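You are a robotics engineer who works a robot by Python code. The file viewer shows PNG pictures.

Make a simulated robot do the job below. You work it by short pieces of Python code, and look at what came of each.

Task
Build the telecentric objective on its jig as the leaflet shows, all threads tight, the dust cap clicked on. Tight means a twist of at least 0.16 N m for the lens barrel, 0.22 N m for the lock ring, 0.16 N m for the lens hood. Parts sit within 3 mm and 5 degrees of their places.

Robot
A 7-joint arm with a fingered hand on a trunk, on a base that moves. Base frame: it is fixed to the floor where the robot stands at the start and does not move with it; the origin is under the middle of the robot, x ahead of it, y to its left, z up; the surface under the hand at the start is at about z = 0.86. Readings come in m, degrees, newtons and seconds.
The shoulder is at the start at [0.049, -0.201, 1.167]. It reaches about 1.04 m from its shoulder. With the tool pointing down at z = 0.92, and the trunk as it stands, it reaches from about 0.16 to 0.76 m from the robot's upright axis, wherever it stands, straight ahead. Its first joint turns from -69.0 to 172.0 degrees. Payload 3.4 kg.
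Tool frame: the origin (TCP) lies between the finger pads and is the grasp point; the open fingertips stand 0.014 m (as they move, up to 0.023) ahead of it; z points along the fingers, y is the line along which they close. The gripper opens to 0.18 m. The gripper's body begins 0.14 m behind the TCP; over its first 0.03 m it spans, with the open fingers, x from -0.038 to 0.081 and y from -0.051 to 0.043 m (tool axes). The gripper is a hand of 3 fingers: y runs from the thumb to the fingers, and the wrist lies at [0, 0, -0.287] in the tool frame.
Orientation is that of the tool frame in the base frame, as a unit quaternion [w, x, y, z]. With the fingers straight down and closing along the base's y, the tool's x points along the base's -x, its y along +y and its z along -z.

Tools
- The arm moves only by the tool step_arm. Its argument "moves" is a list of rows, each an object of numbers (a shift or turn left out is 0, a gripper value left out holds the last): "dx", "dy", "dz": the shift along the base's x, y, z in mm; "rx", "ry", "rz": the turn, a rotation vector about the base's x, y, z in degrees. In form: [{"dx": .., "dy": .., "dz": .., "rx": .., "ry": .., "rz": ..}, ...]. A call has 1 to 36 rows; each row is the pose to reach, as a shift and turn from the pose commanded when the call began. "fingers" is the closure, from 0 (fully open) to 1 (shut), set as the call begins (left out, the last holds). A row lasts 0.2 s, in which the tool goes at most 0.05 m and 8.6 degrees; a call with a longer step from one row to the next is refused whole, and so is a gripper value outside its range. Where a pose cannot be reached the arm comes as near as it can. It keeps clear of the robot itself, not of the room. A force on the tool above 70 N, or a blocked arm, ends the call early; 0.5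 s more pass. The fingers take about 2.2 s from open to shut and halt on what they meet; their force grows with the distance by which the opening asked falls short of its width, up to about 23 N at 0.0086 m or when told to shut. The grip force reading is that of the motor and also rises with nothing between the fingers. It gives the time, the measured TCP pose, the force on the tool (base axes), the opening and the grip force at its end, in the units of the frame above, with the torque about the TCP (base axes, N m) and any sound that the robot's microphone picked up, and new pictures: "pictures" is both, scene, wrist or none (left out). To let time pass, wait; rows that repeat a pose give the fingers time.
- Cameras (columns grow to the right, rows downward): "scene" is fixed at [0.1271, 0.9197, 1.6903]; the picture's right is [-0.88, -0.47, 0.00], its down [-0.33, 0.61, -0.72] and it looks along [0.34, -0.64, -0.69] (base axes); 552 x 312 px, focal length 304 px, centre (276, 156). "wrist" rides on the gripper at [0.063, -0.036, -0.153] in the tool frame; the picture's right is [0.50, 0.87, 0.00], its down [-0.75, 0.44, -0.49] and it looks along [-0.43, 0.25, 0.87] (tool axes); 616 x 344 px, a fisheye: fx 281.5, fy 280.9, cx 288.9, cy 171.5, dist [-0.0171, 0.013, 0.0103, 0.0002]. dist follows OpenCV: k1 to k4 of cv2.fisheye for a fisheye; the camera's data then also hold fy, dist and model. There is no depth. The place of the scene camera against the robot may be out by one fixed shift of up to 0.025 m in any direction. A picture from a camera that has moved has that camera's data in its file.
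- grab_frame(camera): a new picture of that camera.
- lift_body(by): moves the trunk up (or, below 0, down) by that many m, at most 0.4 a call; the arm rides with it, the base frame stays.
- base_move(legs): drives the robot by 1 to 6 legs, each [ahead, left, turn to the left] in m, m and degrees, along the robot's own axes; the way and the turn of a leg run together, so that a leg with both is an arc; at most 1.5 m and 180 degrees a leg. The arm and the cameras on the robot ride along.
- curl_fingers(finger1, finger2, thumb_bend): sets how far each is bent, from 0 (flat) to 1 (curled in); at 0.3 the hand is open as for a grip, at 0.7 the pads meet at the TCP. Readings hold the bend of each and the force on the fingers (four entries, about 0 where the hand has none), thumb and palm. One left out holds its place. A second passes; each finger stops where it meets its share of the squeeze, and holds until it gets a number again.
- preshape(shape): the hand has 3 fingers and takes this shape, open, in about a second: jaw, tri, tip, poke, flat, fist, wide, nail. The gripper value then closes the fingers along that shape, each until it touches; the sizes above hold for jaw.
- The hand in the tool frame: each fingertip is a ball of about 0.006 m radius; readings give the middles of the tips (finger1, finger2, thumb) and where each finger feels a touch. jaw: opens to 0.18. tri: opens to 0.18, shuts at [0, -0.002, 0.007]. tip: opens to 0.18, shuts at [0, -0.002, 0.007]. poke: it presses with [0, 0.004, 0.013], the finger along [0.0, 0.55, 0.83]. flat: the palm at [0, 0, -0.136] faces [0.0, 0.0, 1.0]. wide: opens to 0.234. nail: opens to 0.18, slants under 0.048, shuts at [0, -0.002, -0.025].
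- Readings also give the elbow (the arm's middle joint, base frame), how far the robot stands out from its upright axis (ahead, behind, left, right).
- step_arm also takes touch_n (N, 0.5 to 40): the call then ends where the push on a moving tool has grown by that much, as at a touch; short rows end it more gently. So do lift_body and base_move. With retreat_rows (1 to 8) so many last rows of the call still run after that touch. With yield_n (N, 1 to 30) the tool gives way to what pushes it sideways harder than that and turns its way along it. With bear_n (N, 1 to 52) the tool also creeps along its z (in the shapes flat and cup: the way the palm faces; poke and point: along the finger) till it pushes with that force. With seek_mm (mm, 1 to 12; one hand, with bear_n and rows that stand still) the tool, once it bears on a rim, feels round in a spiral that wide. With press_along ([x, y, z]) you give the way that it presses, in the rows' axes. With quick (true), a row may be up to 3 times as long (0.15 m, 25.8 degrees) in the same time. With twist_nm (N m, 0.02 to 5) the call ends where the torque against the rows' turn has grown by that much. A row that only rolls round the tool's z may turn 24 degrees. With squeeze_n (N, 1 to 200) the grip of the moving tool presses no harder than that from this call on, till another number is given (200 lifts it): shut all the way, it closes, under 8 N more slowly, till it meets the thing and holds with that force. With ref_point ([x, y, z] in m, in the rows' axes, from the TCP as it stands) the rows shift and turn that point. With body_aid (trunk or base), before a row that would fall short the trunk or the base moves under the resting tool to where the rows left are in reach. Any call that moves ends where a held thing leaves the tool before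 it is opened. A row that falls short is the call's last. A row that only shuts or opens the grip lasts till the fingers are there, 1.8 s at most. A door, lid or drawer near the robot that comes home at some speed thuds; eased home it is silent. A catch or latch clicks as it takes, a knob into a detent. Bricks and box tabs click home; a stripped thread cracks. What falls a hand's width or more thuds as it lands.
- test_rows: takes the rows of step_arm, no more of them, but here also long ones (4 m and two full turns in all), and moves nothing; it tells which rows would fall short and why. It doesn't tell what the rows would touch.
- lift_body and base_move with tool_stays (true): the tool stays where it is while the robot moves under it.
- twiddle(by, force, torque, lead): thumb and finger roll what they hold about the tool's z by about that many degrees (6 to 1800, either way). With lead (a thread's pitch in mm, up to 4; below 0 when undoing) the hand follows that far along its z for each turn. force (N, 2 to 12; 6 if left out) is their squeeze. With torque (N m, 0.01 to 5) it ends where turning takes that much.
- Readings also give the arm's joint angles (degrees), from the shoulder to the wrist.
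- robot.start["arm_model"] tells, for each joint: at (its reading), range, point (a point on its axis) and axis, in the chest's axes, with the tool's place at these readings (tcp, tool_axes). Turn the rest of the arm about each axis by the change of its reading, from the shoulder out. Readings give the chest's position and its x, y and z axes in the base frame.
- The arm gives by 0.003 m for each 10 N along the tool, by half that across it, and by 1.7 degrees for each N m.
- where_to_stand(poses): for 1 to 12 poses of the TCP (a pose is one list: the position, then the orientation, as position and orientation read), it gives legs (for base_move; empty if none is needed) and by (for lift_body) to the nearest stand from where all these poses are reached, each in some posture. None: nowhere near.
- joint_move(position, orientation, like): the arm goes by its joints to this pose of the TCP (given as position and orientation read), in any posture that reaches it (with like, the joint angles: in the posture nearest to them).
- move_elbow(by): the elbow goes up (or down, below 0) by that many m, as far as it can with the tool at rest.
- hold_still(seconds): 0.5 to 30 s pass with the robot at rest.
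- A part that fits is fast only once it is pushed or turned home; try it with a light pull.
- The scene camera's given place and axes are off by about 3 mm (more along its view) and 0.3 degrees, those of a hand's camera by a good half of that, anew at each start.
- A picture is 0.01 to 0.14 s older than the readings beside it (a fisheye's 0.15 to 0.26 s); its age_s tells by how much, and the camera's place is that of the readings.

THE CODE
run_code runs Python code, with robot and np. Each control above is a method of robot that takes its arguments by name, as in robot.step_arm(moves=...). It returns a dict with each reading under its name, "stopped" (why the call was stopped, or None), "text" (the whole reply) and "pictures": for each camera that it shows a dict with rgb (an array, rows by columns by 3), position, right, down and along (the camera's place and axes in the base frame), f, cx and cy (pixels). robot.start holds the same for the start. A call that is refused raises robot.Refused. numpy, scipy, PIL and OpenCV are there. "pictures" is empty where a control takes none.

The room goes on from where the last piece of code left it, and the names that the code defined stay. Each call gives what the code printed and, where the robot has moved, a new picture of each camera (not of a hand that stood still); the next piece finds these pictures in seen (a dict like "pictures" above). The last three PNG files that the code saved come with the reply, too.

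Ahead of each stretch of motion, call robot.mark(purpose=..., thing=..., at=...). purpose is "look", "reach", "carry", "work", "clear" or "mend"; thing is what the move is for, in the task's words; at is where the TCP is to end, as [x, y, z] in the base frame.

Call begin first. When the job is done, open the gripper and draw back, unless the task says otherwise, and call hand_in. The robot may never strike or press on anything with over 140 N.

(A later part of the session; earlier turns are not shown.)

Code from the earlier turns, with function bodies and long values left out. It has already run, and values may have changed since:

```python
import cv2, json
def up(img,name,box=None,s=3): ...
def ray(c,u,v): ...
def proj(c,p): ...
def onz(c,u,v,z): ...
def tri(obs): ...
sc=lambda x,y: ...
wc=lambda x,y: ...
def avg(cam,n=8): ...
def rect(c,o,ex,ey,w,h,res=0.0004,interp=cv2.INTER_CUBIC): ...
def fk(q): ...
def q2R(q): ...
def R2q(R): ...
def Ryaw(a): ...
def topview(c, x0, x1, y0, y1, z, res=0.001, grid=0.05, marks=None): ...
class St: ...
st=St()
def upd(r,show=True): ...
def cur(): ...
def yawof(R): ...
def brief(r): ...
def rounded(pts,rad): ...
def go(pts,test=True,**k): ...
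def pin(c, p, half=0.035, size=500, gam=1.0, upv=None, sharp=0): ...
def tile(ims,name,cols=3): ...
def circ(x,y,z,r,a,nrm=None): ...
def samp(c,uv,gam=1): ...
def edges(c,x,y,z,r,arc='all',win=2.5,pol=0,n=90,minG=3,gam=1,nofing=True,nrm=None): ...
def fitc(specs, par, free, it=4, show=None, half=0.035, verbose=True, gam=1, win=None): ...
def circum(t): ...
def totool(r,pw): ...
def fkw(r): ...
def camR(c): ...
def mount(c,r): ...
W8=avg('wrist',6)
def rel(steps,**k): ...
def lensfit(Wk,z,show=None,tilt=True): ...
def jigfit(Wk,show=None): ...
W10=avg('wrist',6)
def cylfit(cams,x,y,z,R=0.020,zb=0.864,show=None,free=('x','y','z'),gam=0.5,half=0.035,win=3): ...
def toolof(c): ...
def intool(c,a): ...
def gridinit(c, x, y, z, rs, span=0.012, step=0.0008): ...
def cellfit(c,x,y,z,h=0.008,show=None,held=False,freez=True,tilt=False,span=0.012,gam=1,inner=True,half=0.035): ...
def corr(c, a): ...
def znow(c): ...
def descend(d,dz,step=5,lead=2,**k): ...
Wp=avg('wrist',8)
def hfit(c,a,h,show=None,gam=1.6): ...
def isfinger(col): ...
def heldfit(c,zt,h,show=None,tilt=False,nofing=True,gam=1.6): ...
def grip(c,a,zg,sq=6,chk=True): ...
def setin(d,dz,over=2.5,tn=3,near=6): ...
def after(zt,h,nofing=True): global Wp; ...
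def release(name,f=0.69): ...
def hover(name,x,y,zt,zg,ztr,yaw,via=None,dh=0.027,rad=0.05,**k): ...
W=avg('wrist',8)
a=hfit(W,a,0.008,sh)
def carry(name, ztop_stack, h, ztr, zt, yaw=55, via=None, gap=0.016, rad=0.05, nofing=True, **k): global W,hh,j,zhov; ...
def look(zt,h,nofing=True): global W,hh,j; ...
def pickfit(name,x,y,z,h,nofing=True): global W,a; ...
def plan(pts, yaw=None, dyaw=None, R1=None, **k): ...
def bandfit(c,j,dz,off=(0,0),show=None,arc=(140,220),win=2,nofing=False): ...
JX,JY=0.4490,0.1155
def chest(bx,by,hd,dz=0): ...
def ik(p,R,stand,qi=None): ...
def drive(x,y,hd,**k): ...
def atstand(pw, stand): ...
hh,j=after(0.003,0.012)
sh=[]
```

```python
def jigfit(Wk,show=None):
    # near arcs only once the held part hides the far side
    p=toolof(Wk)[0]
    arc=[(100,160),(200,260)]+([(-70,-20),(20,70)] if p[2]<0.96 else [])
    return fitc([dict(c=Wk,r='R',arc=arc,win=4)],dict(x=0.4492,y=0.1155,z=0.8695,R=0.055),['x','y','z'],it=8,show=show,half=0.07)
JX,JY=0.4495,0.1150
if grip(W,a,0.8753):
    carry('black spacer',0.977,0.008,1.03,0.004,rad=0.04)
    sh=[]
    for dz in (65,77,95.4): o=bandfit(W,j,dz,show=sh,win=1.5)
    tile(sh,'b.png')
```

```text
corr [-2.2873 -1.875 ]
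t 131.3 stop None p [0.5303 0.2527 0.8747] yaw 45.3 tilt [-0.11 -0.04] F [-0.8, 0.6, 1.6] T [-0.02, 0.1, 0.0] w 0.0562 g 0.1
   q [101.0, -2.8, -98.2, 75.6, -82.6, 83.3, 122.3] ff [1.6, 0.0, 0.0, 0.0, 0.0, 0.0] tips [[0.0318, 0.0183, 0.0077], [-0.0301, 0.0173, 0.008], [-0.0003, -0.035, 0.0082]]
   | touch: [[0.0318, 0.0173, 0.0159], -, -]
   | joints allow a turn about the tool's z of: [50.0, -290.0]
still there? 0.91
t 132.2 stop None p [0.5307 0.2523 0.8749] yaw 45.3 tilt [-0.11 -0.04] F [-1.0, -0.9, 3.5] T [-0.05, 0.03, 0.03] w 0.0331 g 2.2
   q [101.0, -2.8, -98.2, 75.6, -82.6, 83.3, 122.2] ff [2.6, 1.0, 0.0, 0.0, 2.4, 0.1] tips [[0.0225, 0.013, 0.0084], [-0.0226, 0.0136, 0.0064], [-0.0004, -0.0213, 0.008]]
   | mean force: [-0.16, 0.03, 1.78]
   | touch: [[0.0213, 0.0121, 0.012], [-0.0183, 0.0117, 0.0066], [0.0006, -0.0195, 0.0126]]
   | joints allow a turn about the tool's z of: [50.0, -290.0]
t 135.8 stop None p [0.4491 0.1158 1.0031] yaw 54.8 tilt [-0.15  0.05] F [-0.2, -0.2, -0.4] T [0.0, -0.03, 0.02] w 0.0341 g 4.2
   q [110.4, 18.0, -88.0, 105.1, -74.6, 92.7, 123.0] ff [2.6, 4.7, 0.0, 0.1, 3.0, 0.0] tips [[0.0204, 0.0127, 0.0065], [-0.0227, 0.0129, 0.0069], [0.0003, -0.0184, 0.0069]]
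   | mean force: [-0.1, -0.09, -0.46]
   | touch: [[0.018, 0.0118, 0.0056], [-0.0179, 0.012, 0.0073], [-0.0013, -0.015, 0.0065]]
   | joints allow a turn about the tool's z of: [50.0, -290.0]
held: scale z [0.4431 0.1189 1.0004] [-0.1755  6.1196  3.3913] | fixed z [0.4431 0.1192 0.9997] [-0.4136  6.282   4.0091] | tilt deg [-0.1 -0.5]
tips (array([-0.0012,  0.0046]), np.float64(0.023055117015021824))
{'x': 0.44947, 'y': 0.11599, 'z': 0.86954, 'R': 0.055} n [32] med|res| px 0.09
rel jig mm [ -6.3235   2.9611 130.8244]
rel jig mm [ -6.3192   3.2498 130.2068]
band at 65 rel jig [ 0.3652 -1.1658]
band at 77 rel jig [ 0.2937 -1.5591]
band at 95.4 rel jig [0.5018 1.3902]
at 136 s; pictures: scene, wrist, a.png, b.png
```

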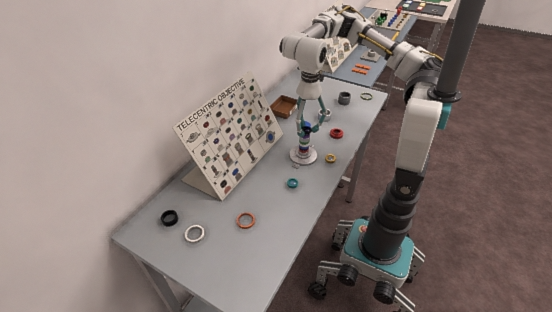

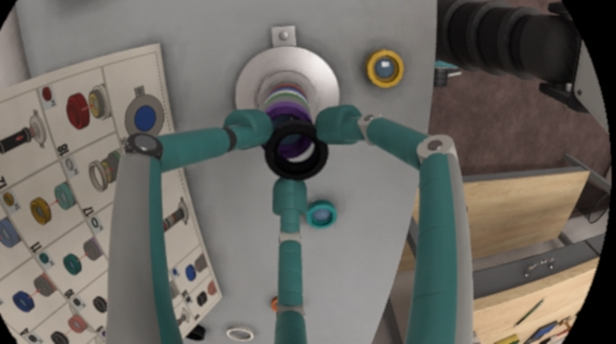

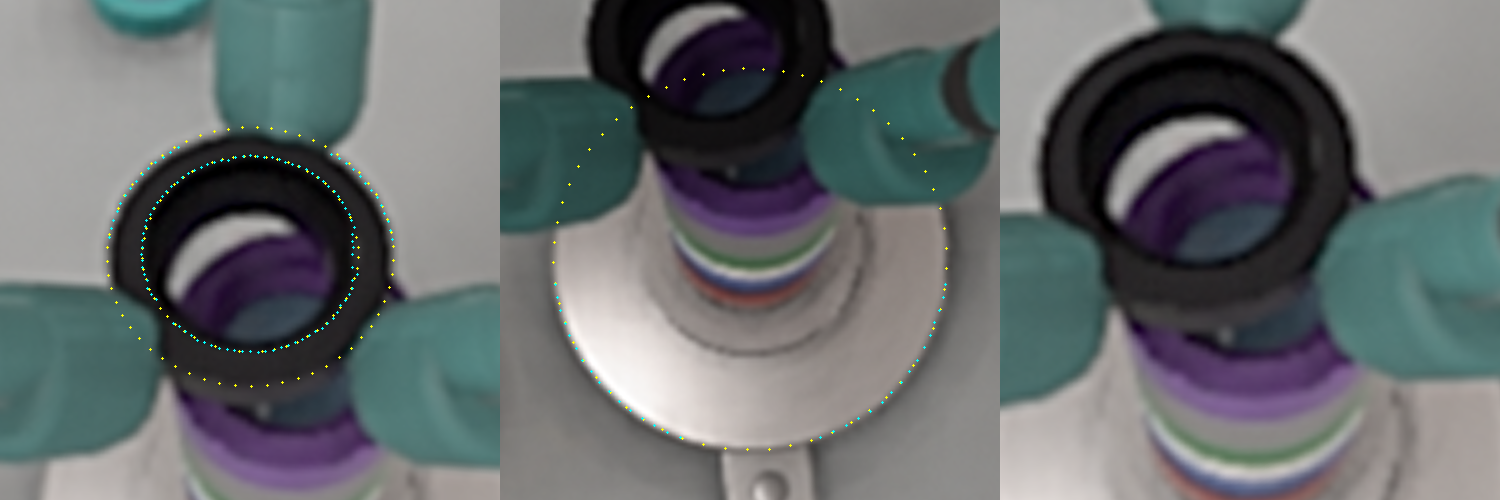

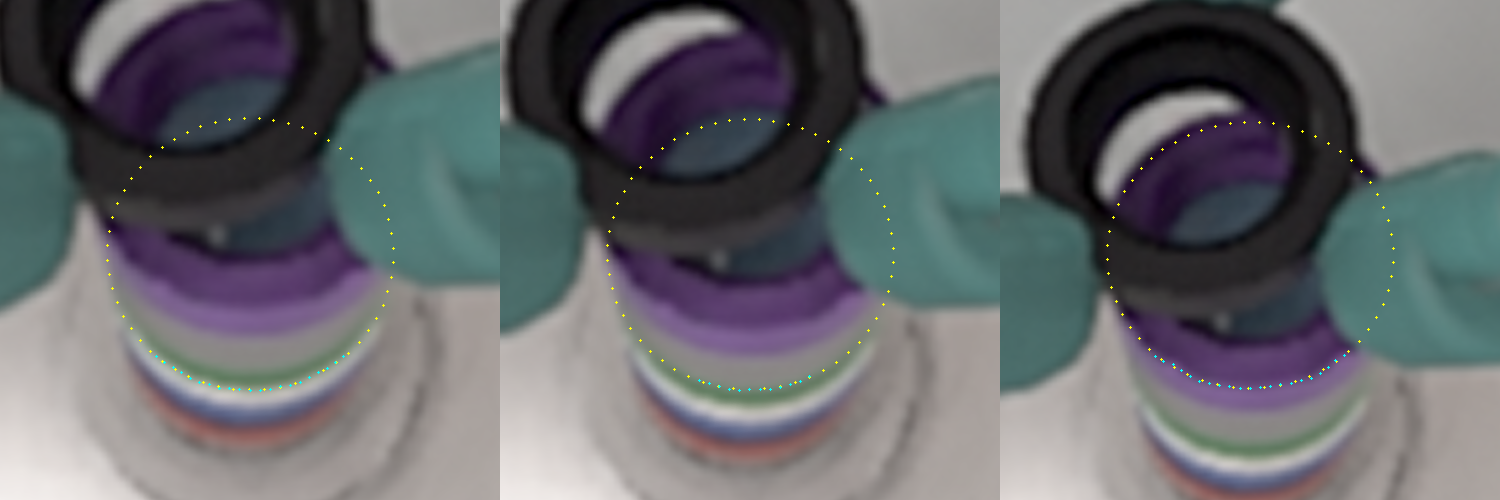

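```python
sh=[]
o1=bandfit(W,j,107.4,off=(0.5,-2.2),show=sh,win=1.2)
o2=bandfit(W,j,95.4,off=(0.5,-2.0),show=sh,win=1.2)
t=fitc([dict(c=W,r='ri',arc=[(150,215)],pol=1,win=1.5,gam=1.6,minG=.3,nofing=False),dict(c=W,r='R',arc=[(140,220),(-35,5)],win=1.5,gam=1.6,minG=1,nofing=False)],dict(x=j['x']+.0005,y=j['y']-0.002,z=j['z']+0.1074,R=0.02,ri=0.0151),['x','y','z'],it=6,show=sh,gam=0.7)
print((np.array([t['x'],t['y'],t['z']])-np.array([j['x'],j['y'],j['z']]))*1000)
for dz in (24,54.5): bandfit(W,j,dz,off=(0.3,-0.5),win=1.2)
tile(sh,'b.png')
print(np.degrees(toolof(W)[1][:2,2]))
```

```text
band at 107.4 rel jig [ 0.229  -2.0269]
band at 95.4 rel jig [ 0.3725 -2.0241]
{'x': 0.4497, 'y': 0.11319, 'z': 0.97981, 'R': 0.02, 'ri': 0.0151} n [17, 22] med|res| px 0.12
[  0.2319  -2.794  110.2723]
band at 24 rel jig [-0.0999  1.6676]
band at 54.5 rel jig [ 0.3366 -1.1703]
[-0.0722  0.0421]
at 136 s; pictures: b.png
```

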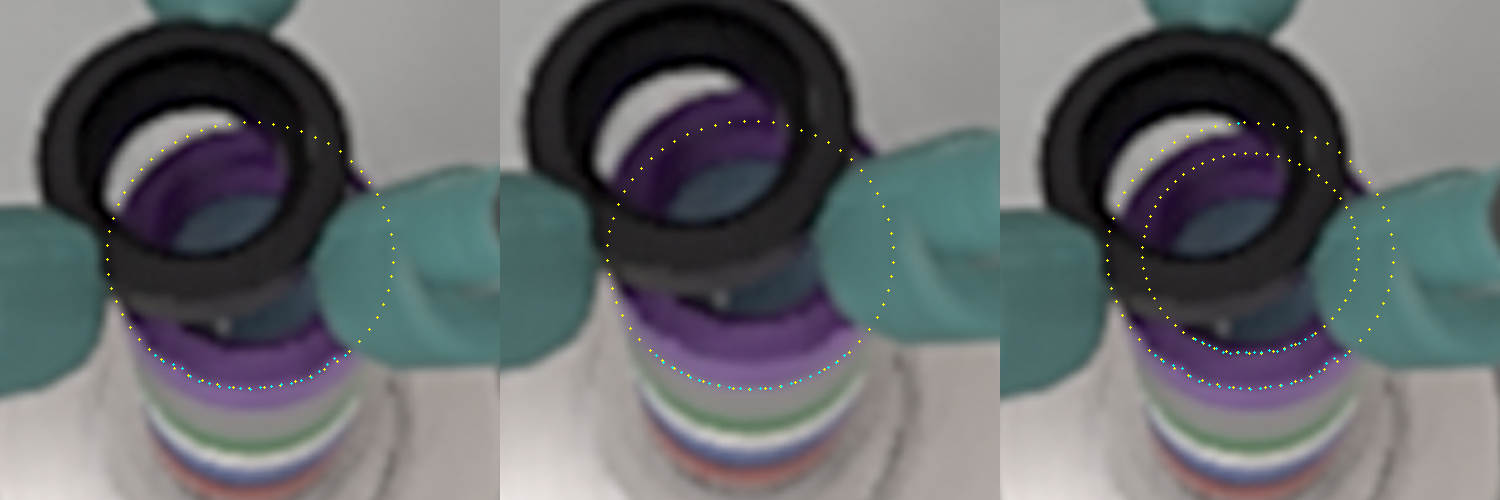

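```python
sh=[pin(W,(j['x'],j['y']-0.02,0.91),0.03,size=750,gam=0.7,sharp=1)]
im,vc=sh[0]
for dz in (24,35.5,42.5,54.5,65,77,95.4,107.4):
    for u in proj(vc,circ(j['x']+0.0003,j['y'],j['z']+dz/1000,0.02,np.radians(np.arange(225,300,8)))): cv2.circle(im,(int(u[0]),int(u[1])),1,(255,255,0),-1)
for u in proj(vc,circ(j['x'],j['y'],j['z']+0.0075,0.031,np.radians(np.arange(200,330,6)))): cv2.circle(im,(int(u[0]),int(u[1])),1,(0,255,255),-1)
S4=avg('scene',6)
tile([im,pin(S4,(0.440,0.103,0.94),0.09,size=750,sharp=0.5)[0]],'b.png',2)
for nm,Wk in (('now',W),('purple',Wp),('W8',W8),('W10',W10)):
    jj=fitc([dict(c=Wk,r='R',arc=[(115,160),(200,245)],win=4)],dict(x=0.4492,y=0.1155,z=0.8695,R=0.055),['x','y'],it=8,verbose=False)
    j3=fitc([dict(c=Wk,r='R',arc=[(135,225)],pol=1,win=3)],dict(x=jj['x'],y=jj['y'],z=0.877,R=0.031),['x','y'],it=8,verbose=False)
    print(nm,jj['x'],jj['y'],j3['x']-jj['x'],j3['y']-jj['y'])
```

```text
now 0.4494974857957789 0.11595987170020818 0.00028242067922013003 -0.0005079229253353995
purple 0.44989021011346475 0.1138772268430897 1.2456756366463484e-05 -0.000513362405177395
W8 0.4492649339597808 0.11644617757742937 -0.0004239244486964333 -0.00010964661746672155
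W10 0.45011320318035986 0.11586612825902091 -0.00031233823122878146 -0.00036138309292230164
at 136 s; pictures: b.png
```

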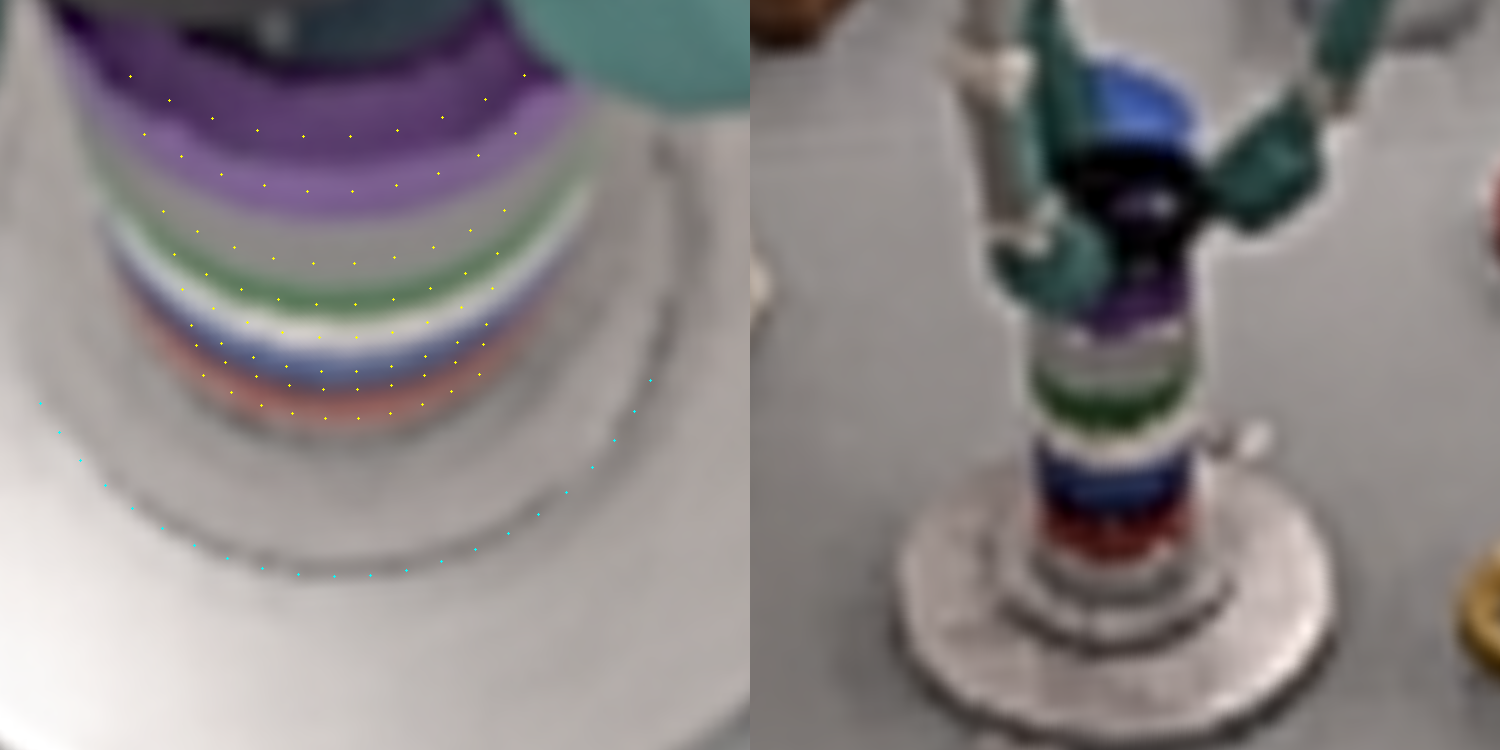

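```python
r=rel([(2.5,-1.8,-2),(5.3,-3.8,-5),(6.0,-4.3,-8),(6.0,-4.3,-9.5),(6.0,-4.3,-9.5),(6.0,-4.3,-9.5),(6.0,-4.3,-9.5)])
def heldfit(c,zt,h,show=None,tilt=False,nofing=True,gam=1.6):
    p=toolof(c)[0];x,y=gridinit(c,p[0],p[1],p[2]-zt,[(0.020,0,-85,85),(0.020,-h,120,240),(0.0151,0,0,360)],0.008,0.0004)
    sp=[dict(c=c,r='R',arc=[(-85,-28),(32,85)],gam=gam,minG=1,nofing=nofing),dict(c=c,r='ri',pol=1,gam=gam,minG=0.2,nofing=nofing)]
    a=fitc(sp,dict(x=x,y=y,z=p[2]-zt,R=0.020,ri=0.0151,nx=0,ny=0),['x','y','z'],it=5,verbose=False)
    b=fitc(sp,a,['x','y','z','nx','ny'],it=4,verbose=False,show=show,gam=0.7)
    f=fitc(sp,dict(a,z=p[2]-zt),['x','y'],it=5,verbose=False)
    print('held: scale z',np.array([a['x'],a['y'],a['z']]),intool(c,a)*1000,'| tilt deg',np.degrees([b['nx'],b['ny']]).round(1))
    return a,f,b
look(0.004,0.008)
sh=[]
for dz,o in ((77,-1.5),(95.4,-2),(107.4,-2)): o=bandfit(W,j,dz,off=(0.3,o),show=sh,win=1.2)
tile(sh,'b.png')
```

```text
t 137.3 stop None p [0.4551 0.1098 0.9953] yaw 54.8 tilt [-0.15  0.05] F [0.8, 0.2, -0.3] T [0.0, 0.0, 0.0] w 0.034 g 4.2
   q [109.6, 18.8, -88.5, 105.1, -75.6, 92.3, 122.0] ff [2.9, 4.7, 0.0, 0.1, 3.0, 0.1] tips [[0.0197, 0.0125, 0.0072], [-0.0227, 0.0129, 0.0069], [0.0003, -0.0184, 0.0069]]
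   | mean force: [0.07, -0.04, 0.22]
   | touch: [[0.0178, 0.0115, 0.0062], [-0.0177, 0.0125, 0.0066], [-0.0009, -0.0156, 0.0068]]
   | joints allow a turn about the tool's z of: [50.0, -290.0]
held: scale z [0.4481 0.113  0.9915] [0.7656 6.1123 3.3659] | tilt deg [-0.6 -1.7]
tips (array([-0.0016,  0.0043]), np.float64(0.022797273215688526))
{'x': 0.44846, 'y': 0.11536, 'z': 0.86956, 'R': 0.055} n [32] med|res| px 0.08
rel jig mm [ -0.4101  -2.3779 121.9268]
rel jig mm [ -0.4008  -2.0704 121.2783]
band at 77 rel jig [ 0.5313 -1.7749]
band at 95.4 rel jig [ 0.4402 -2.0929]
band at 107.4 rel jig [ 0.2851 -2.1491]
at 137 s; pictures: scene, wrist, a.png, b.png
```

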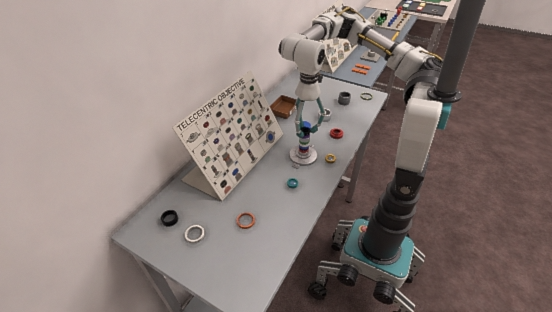

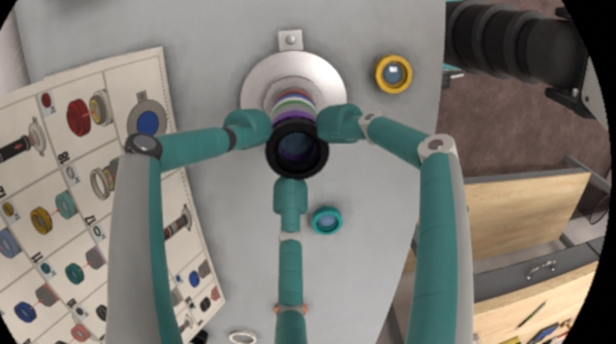

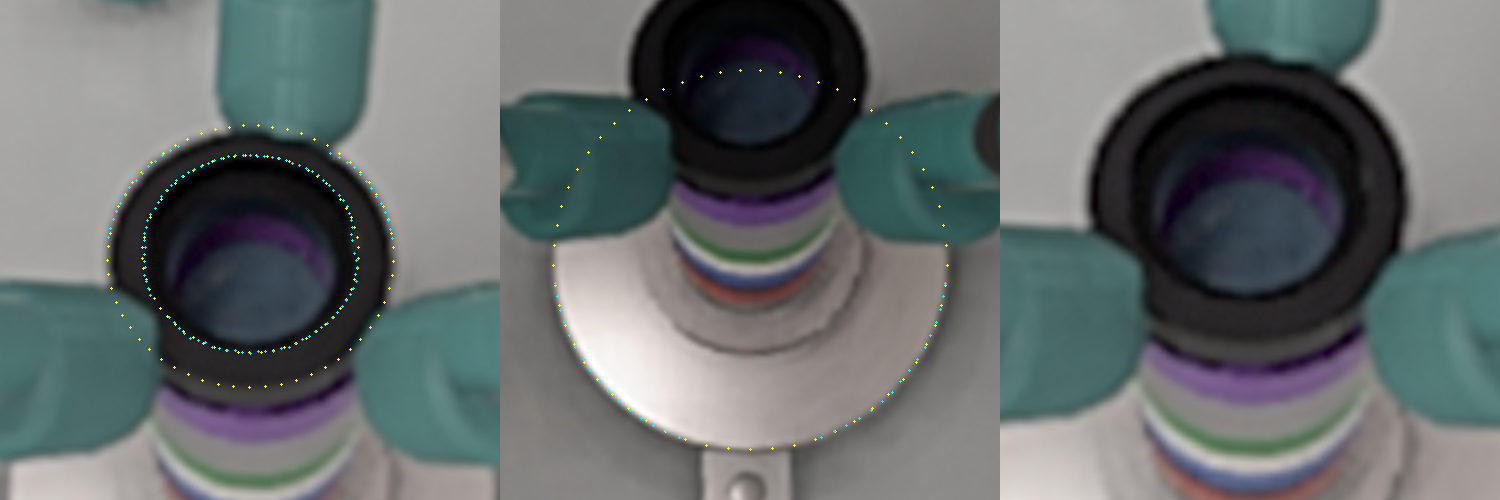

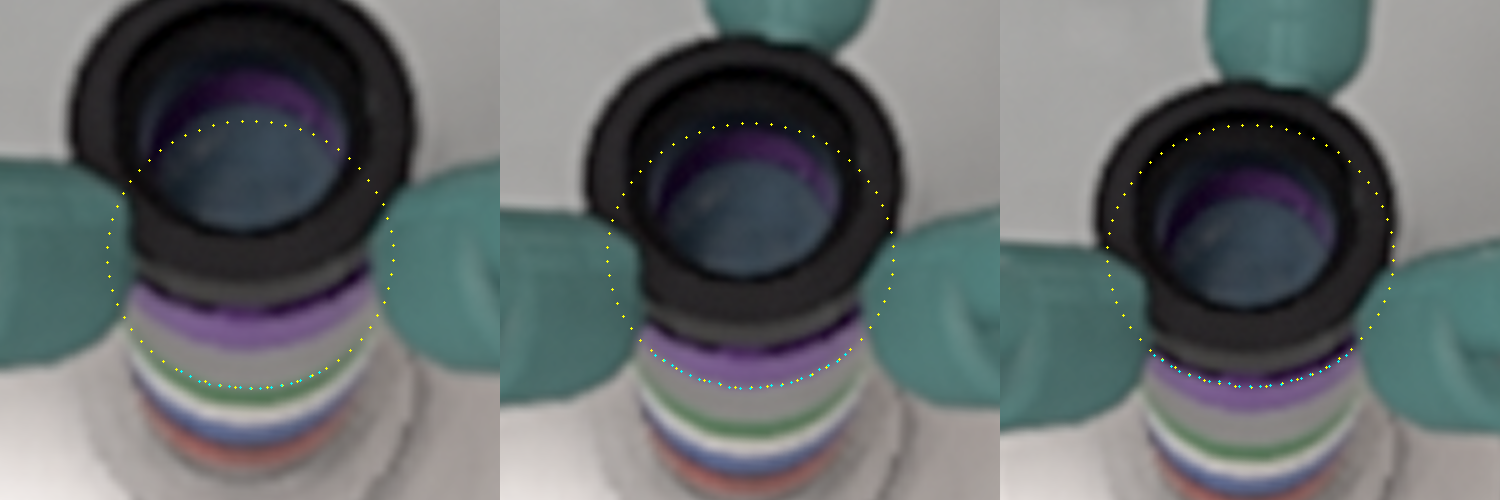

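```python
r=rel([(0.6,0.4,-1),(0.6,0.4,-2.7),(0.6,0.4,-4.4),(0.6,0.4,-6),(0.6,0.4,-7.3),(0.6,0.4,-8.3)],touch_n=3)
hh,j=after(0.0035,0.008)
zrel=(hh[0]['z']-j['z'])*1000
if zrel<117.2:
    o=np.array([hh[0]['x']-j['x'],hh[0]['y']-j['y']])*1000;d=np.array([0.1,-0.3])-o;print('ease',d)
    robot.mark(purpose='work',thing='black spacer',at=[float(x) for x in cur()[0]+np.r_[d/1000,0]])
    r=rel([(d[0]*.5,d[1]*.5,0)]+[(d[0],d[1],0)]*4)
    hh,j=after(0.003,0.008);sh=[]
    for dz,o in ((54.5,-0.7),(65,-0.7),(77,-0.8),(95.4,-0.8),(107.4,-0.6)): o=bandfit(Wp,j,dz,off=(0.3,o),show=sh,win=1.2)
    tile(sh,'b.png')
```

```text
t 139.2 stop stopped in row 6: the force on the tool changed by as much as was asked; the commanded pose now lies on the row's line, as far along as the tool got p [0.4555 0.1106 0.9884] yaw 54.8 tilt [-0.15  0.05] F [-0.6, -0.4, 0.7] T [0.0, 0.05, -0.02] w 0.0328 g 5.6
   q [109.1, 18.7, -88.9, 105.0, -76.1, 91.9, 121.9] ff [4.6, 5.7, 0.1, 0.1, 3.6, 0.0] tips [[0.0197, 0.0125, 0.0072], [-0.0227, 0.0129, 0.0069], [0.0003, -0.0184, 0.0069]]
   | touch: [[0.0189, 0.0121, 0.0082], [-0.0184, 0.0128, 0.0069], [-0.001, -0.0144, 0.0072]]
   | joints allow a turn about the tool's z of: [50.0, -290.0]
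   | stopped in row 6: the force on the tool changed by as much as was asked; the commanded pose now lies on the row's line, as far along as the tool got
held: scale z [0.4506 0.114  0.9849] [1.3804 6.0331 2.9709] | tilt deg [-1.3 -2.6]
{'x': 0.45075, 'y': 0.11625, 'z': 0.86946, 'R': 0.055} n [32] med|res| px 0.03
rel jig mm [ -0.1928  -2.2832 115.4917]
rel jig mm [ -0.189   -2.0252 114.9523]
ease [0.2928 1.9832]
t 140.3 stop None p [0.456  0.1121 0.9889] yaw 54.8 tilt [-0.15  0.05] F [0.0, -1.6, 1.6] T [-0.01, 0.05, 0.03] w 0.0328 g 6.1
   q [109.1, 18.5, -89.0, 104.9, -76.2, 91.9, 122.0] ff [5.6, 5.7, 0.0, 0.1, 3.6, 0.0] tips [[0.0197, 0.0125, 0.0072], [-0.0214, 0.0129, 0.0067], [0.0003, -0.0184, 0.0069]]
   | mean force: [-0.2, -0.3, 0.84]
   | touch: [[0.0185, 0.0126, 0.0076], [-0.0184, 0.0121, 0.0074], [-0.0007, -0.0153, 0.0069]]
   | joints allow a turn about the tool's z of: [50.0, -290.0]
held: scale z [0.4498 0.1151 0.986 ] [1.2567 6.0739 3.3309] | tilt deg [-1.3 -2.6]
{'x': 0.44928, 'y': 0.11659, 'z': 0.87021, 'R': 0.055} n [32] med|res| px 0.09
rel jig mm [  0.5237  -1.4574 115.7398]
rel jig mm [  0.5324  -1.6037 116.0504]
band at 54.5 rel jig [ 0.4407 -1.1923]
band at 65 rel jig [ 0.4857 -1.3312]
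band at 77 rel jig [ 0.4987 -1.5045]
band at 95.4 rel jig [ 1.0295 -1.4585]
band at 107.4 rel jig [ 0.9147 -1.5984]
at 140 s; pictures: scene, wrist, a.png, b.png
```

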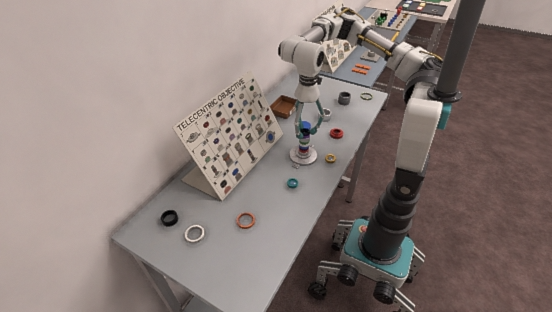

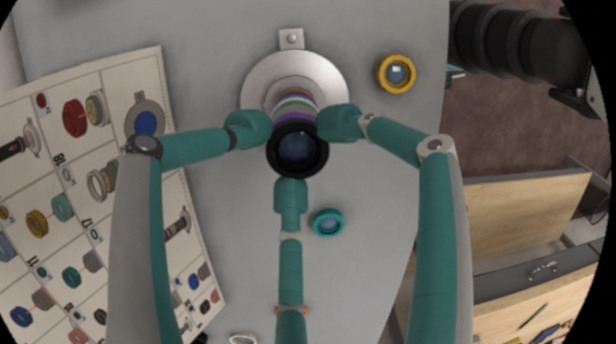

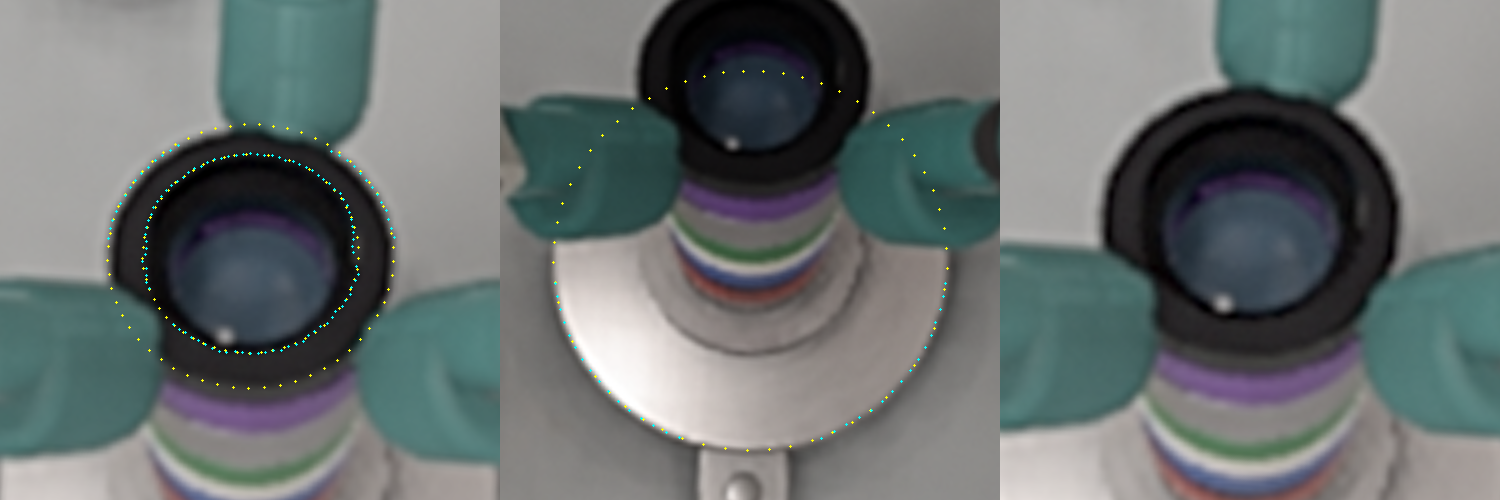

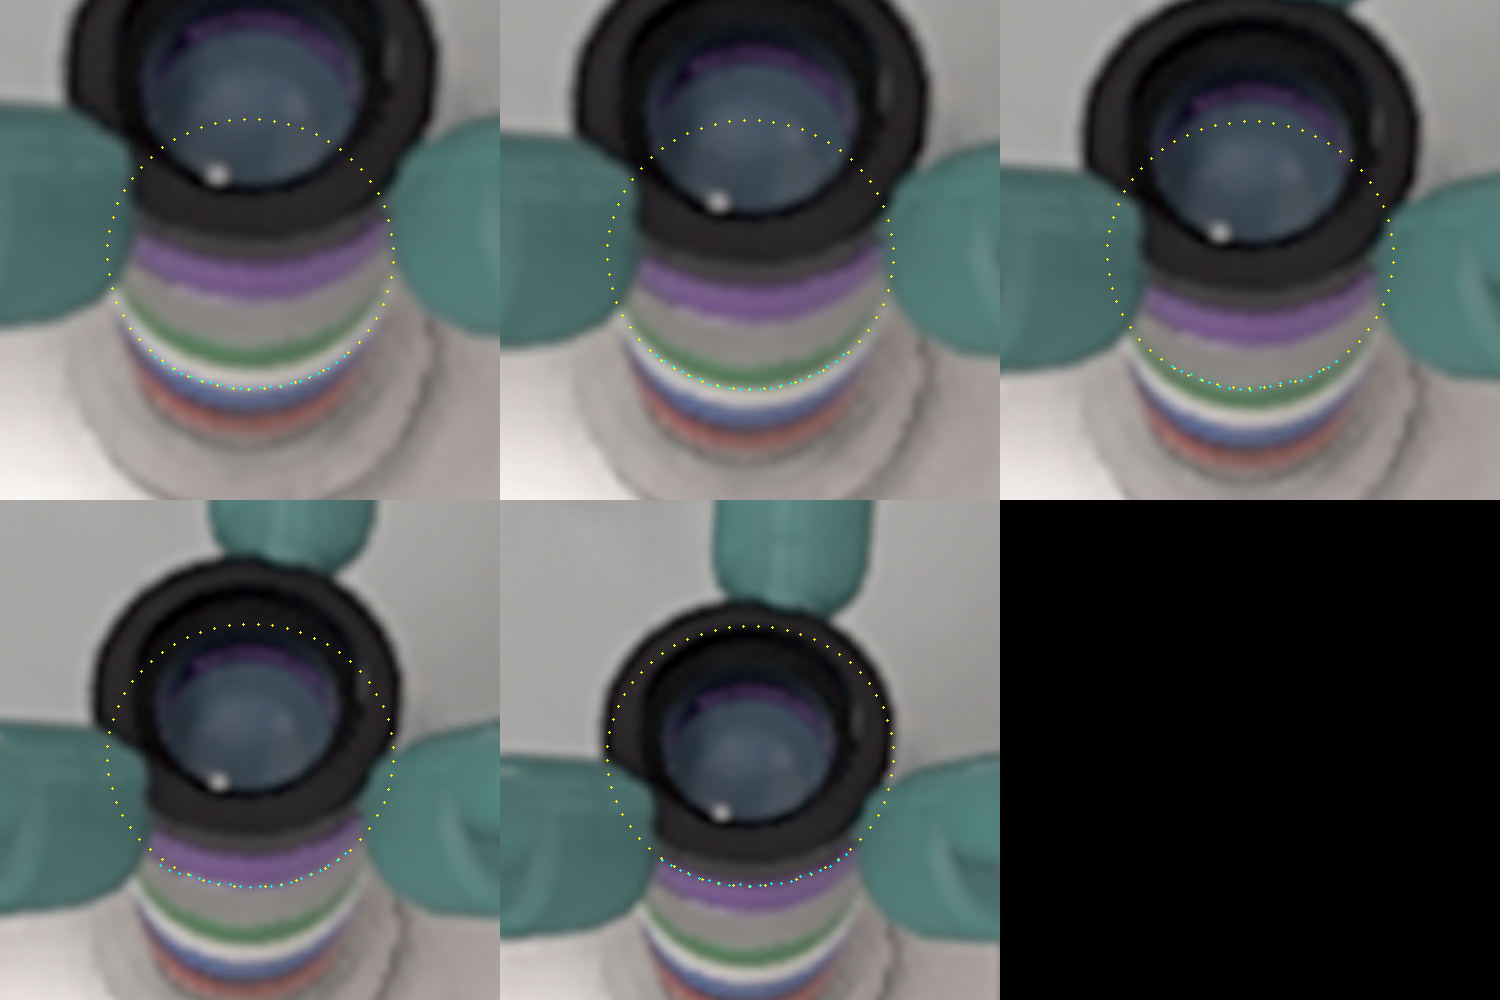

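```python
release('black spacer',0.67)
r=hover('teal lens',0.418,0.270,0.875,0.877,1.03,55,rad=0.04,test=False)
pickfit('teal',0.418,0.270,0.875,0.012,nofing=False)
```

```text
t 144.8 stop None p [0.4202 0.2723 0.9022] yaw 55.2 tilt [0.2  0.11] F [0.1, -0.6, 0.5] T [0.01, 0.01, 0.03] w 0.0601 g 0.1
   q [104.8, -6.0, -95.7, 89.6, -81.0, 83.4, 129.4] ff [0.0, 0.1, 0.0, 0.0, 0.0, 0.1] tips [[0.0313, 0.0185, 0.0073], [-0.0325, 0.0181, 0.0072], [-0.0002, -0.0342, 0.007]]
   | mean force: [-0.12, 0.33, -0.2]
   | joints allow a turn about the tool's z of: [40.0, -300.0]
{'x': 0.41841, 'y': 0.27191, 'z': 0.87402, 'R': 0.02, 'ri': 0.0151, 'h': 0.0125} n [43, 90, 22] med|res| px 0.10
[-0.9285 -0.1209 28.8212] [0.4177 0.2712 0.9028]
at 145 s; pictures: scene, wrist, a.png
```

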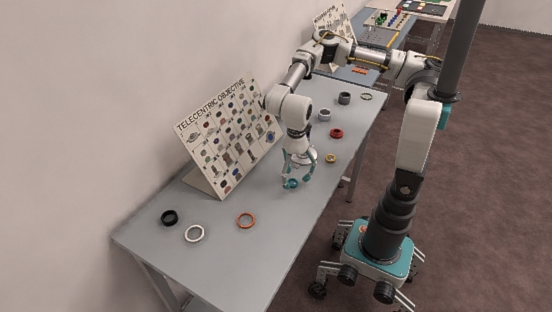

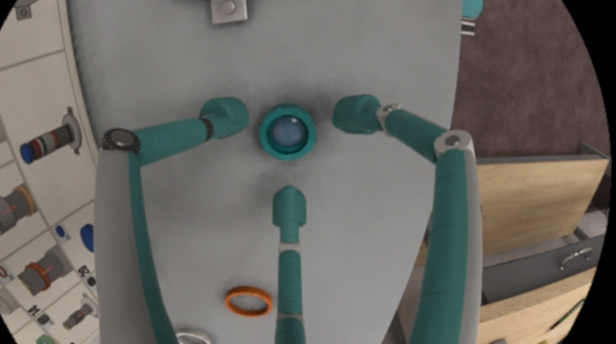

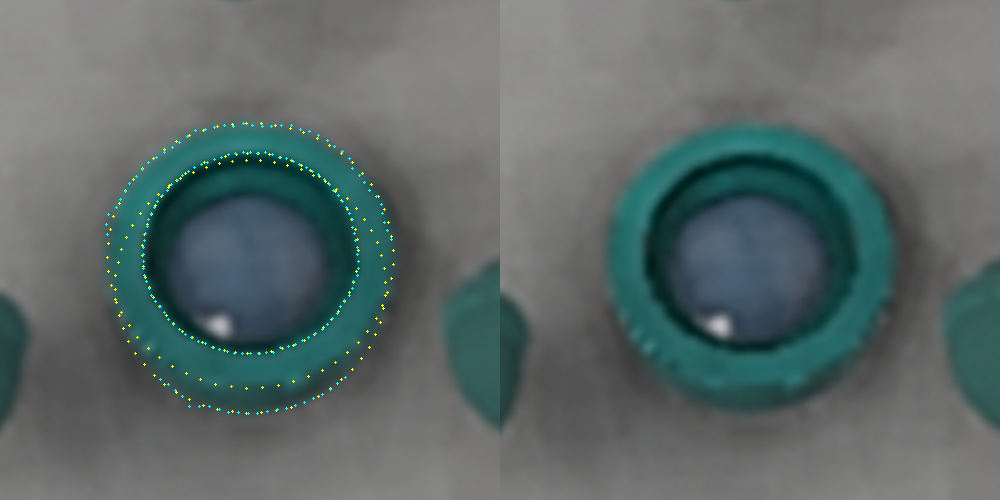

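```python
def carry(name,ztop_stack,h,ztr,zt,yaw=55,via=None,gap=0.011,rad=0.05,nofing=True,aim=(0.4497,0.1148),**k):
    Wg=avg('wrist',4);a=heldfit(Wg,zt,h,None,nofing=nofing)[0];t=intool(Wg,a);zt=t[2];t[2]=0;o=Ryaw(yaw)@t
    x,y=aim[0]-o[0],aim[1]-o[1];zhov=ztop_stack+gap+h+zt
    robot.mark(purpose='carry',thing=name,at=[float(x),float(y),float(ztop_stack+h+zt)]);p=cur()[0]
    r=go([(p[0],p[1],ztr)]+(via or [])+[(x,y,max(ztr,zhov+0.02)),(x,y,zhov)],yaw=yaw,rad=rad,hold=3,test=False,**k)
    return look(zt,h,nofing)
if grip(W,a,0.8767):
    carry('teal lens',0.9853,0.012,1.04,0.0015,rad=0.035,nofing=False)
    sh=[]
    for dz,o in ((77,-1.5),(95.4,-1.5),(107.4,-1.5)): o=bandfit(W,j,dz,off=(0.6,o),show=sh,win=1.2)
    tile(sh,'b.png')
```

```text
corr [ 0.5833 -0.2486]
t 146.6 stop None p [0.419  0.2708 0.8775] yaw 55.2 tilt [0.2  0.11] F [-0.4, 0.5, 0.9] T [0.01, 0.0, 0.03] w 0.0601 g 0.0
   q [102.8, -6.1, -97.7, 89.9, -82.9, 81.5, 129.7] ff [0.0, 0.1, 0.1, 0.0, 0.0, 0.1] tips [[0.0313, 0.0185, 0.0073], [-0.0325, 0.0181, 0.0072], [-0.0002, -0.0342, 0.007]]
   | joints allow a turn about the tool's z of: [40.0, -300.0]
still there? 0.88
t 148.3 stop None p [0.4187 0.2705 0.8777] yaw 55.2 tilt [0.2  0.11] F [0.0, 0.3, -0.4] T [-0.01, 0.0, -0.01] w 0.0364 g 4.2
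   q [102.9, -6.1, -97.7, 89.9, -82.9, 81.5, 129.8] ff [2.7, 3.9, 0.0, 0.0, 3.9, 0.0] tips [[0.0202, 0.0121, 0.007], [-0.0214, 0.013, 0.0072], [0.0001, -0.0245, 0.0068]]
   | mean force: [0.12, 0.0, 0.2]
   | touch: [[0.0156, 0.0098, 0.0065], [-0.0173, 0.0115, 0.0064], [-0.0014, -0.0196, 0.0075]]
   | joints allow a turn about the tool's z of: [40.0, -300.0]
held: scale z [0.4189 0.271  0.8744] [-1.2464  0.8369  2.3712] | tilt deg [-0.3 -0.2]
t 151.5 stop None p [0.4499 0.1115 1.0086] yaw 55.3 tilt [ 0.05 -0.1 ] F [0.2, -0.7, -0.5] T [0.01, -0.02, 0.02] w 0.0387 g 5.9
   q [110.5, 18.3, -87.3, 104.9, -74.5, 93.6, 122.2] ff [3.9, 5.7, 0.1, 0.1, 5.6, 0.1] tips [[0.0195, 0.0121, 0.0058], [-0.022, 0.0116, 0.0071], [0.0004, -0.0235, 0.006]]
   | mean force: [0.15, -0.17, -0.5]
   | touch: [[0.0158, 0.0099, 0.007], [-0.0195, 0.0103, 0.0067], [-0.001, -0.0202, 0.0059]]
   | joints allow a turn about the tool's z of: [50.0, -290.0]
held: scale z [0.4515 0.1137 1.0061] [-1.5615  0.9654  2.9175] | tilt deg [-0.2  0.4]
tips (array([-0.0011,  0.0002]), np.float64(0.023781890763810924))
{'x': 0.45077, 'y': 0.11537, 'z': 0.86872, 'R': 0.055} n [32] med|res| px 0.00
rel jig mm [  0.7754  -1.6409 137.3789]
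rel jig mm [  0.7529  -1.9193 137.9275]
band at 77 rel jig [ 0.1349 -1.1852]
band at 95.4 rel jig [ 1.1712 -1.105 ]
band at 107.4 rel jig [ 1.0305 -1.0876]
at 152 s; pictures: scene, wrist, a.png, b.png
```

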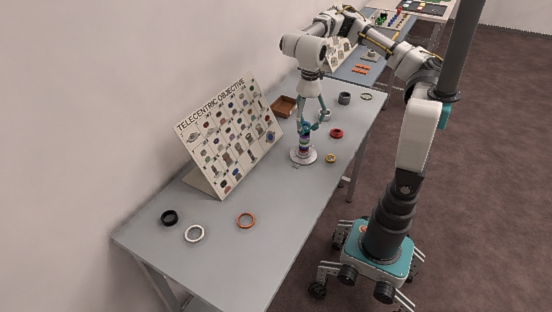

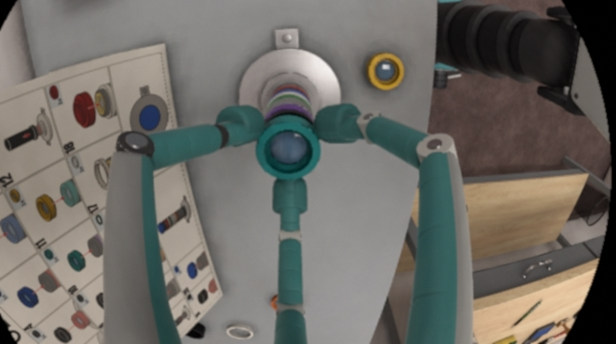

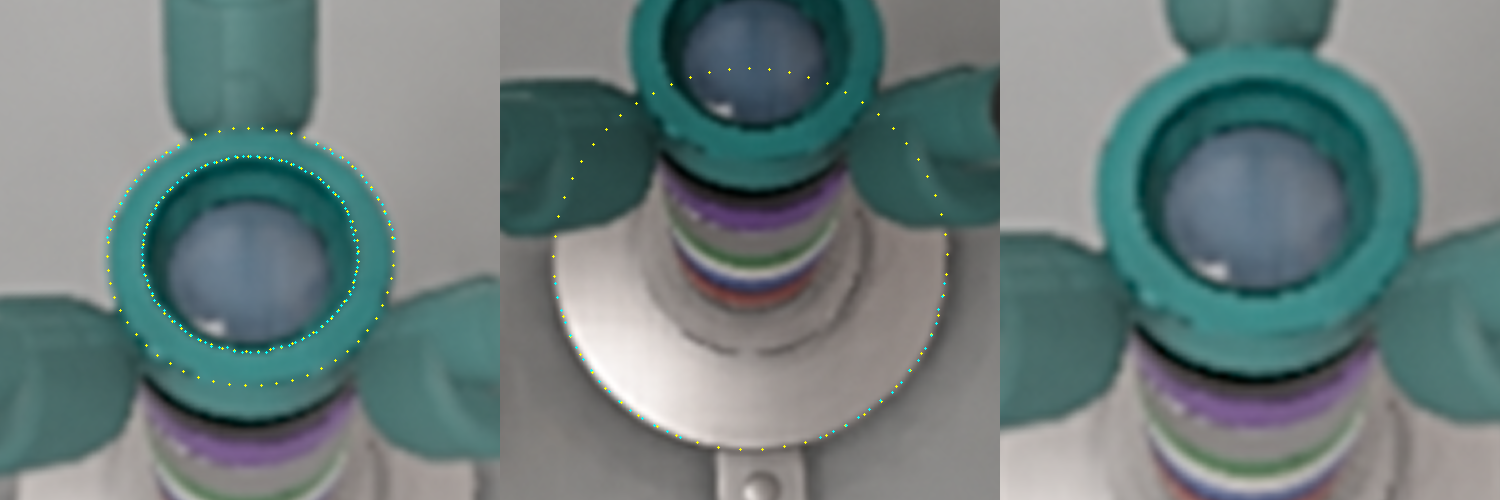

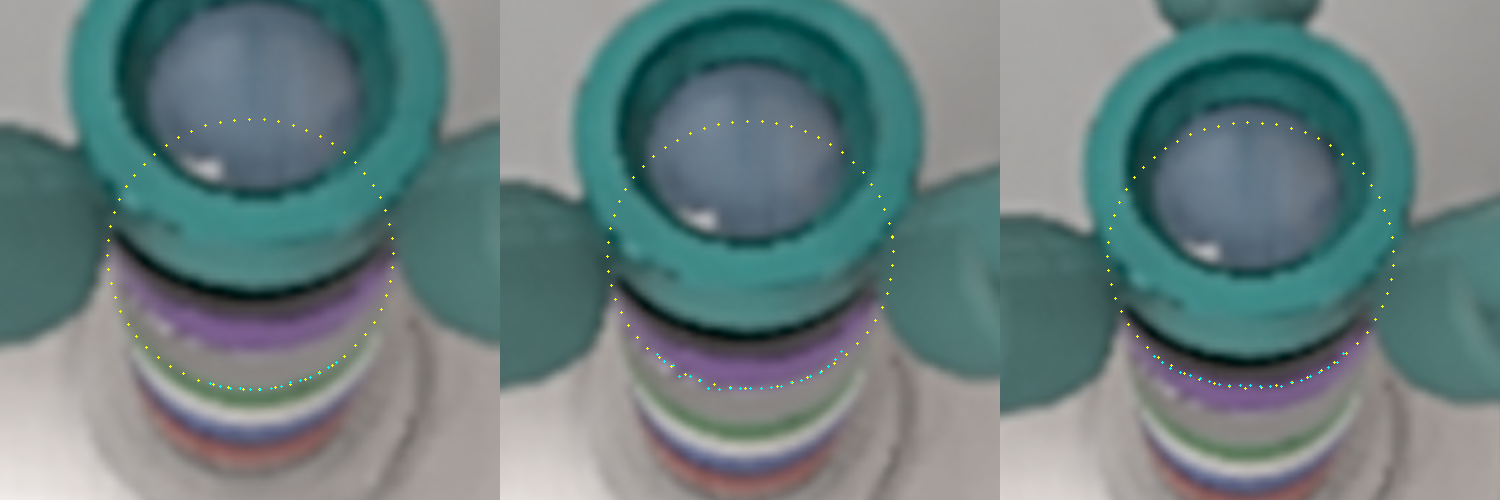

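```python
r=setin((-0.3,0.9),-9.5,over=2.5,near=5)
hh,j=after(0.0025,0.012,nofing=False)
sh=[]
for dz,o in ((77,-1.2),(95.4,-1.2),(107.4,-1.2)): o=bandfit(Wp,j,dz,off=(0.6,o),show=sh,win=1.2)
tile(sh,'b.png')
```

```text
t 153.4 stop None p [0.4496 0.1124 0.9974] yaw 55.3 tilt [ 0.05 -0.1 ] F [-0.6, -0.2, 0.6] T [0.01, -0.01, 0.0] w 0.0387 g 5.9
   q [109.7, 18.1, -87.9, 105.2, -75.5, 92.8, 122.4] ff [4.2, 6.2, 0.0, 0.1, 5.7, 0.0] tips [[0.0195, 0.0125, 0.0067], [-0.022, 0.0116, 0.0071], [0.0004, -0.0235, 0.006]]
   | touch: [[0.0158, 0.0097, 0.0073], [-0.0177, 0.0105, 0.0071], [-0.0008, -0.0198, 0.0065]]
   | joints allow a turn about the tool's z of: [50.0, -290.0]
held: scale z [0.4506 0.115  0.9964] [-1.0167  0.6407  2.0306] | tilt deg [-0.5  0.1]
{'x': 0.44959, 'y': 0.11511, 'z': 0.86939, 'R': 0.055} n [32] med|res| px 0.08
rel jig mm [  0.9693  -0.0687 127.059 ]
rel jig mm [  0.9767   0.1737 126.5901]
band at 77 rel jig [ 0.4884 -1.3863]
band at 95.4 rel jig [ 0.7213 -1.3053]
band at 107.4 rel jig [ 1.2178 -0.951 ]
at 153 s; pictures: scene, wrist, a.png, b.png
```

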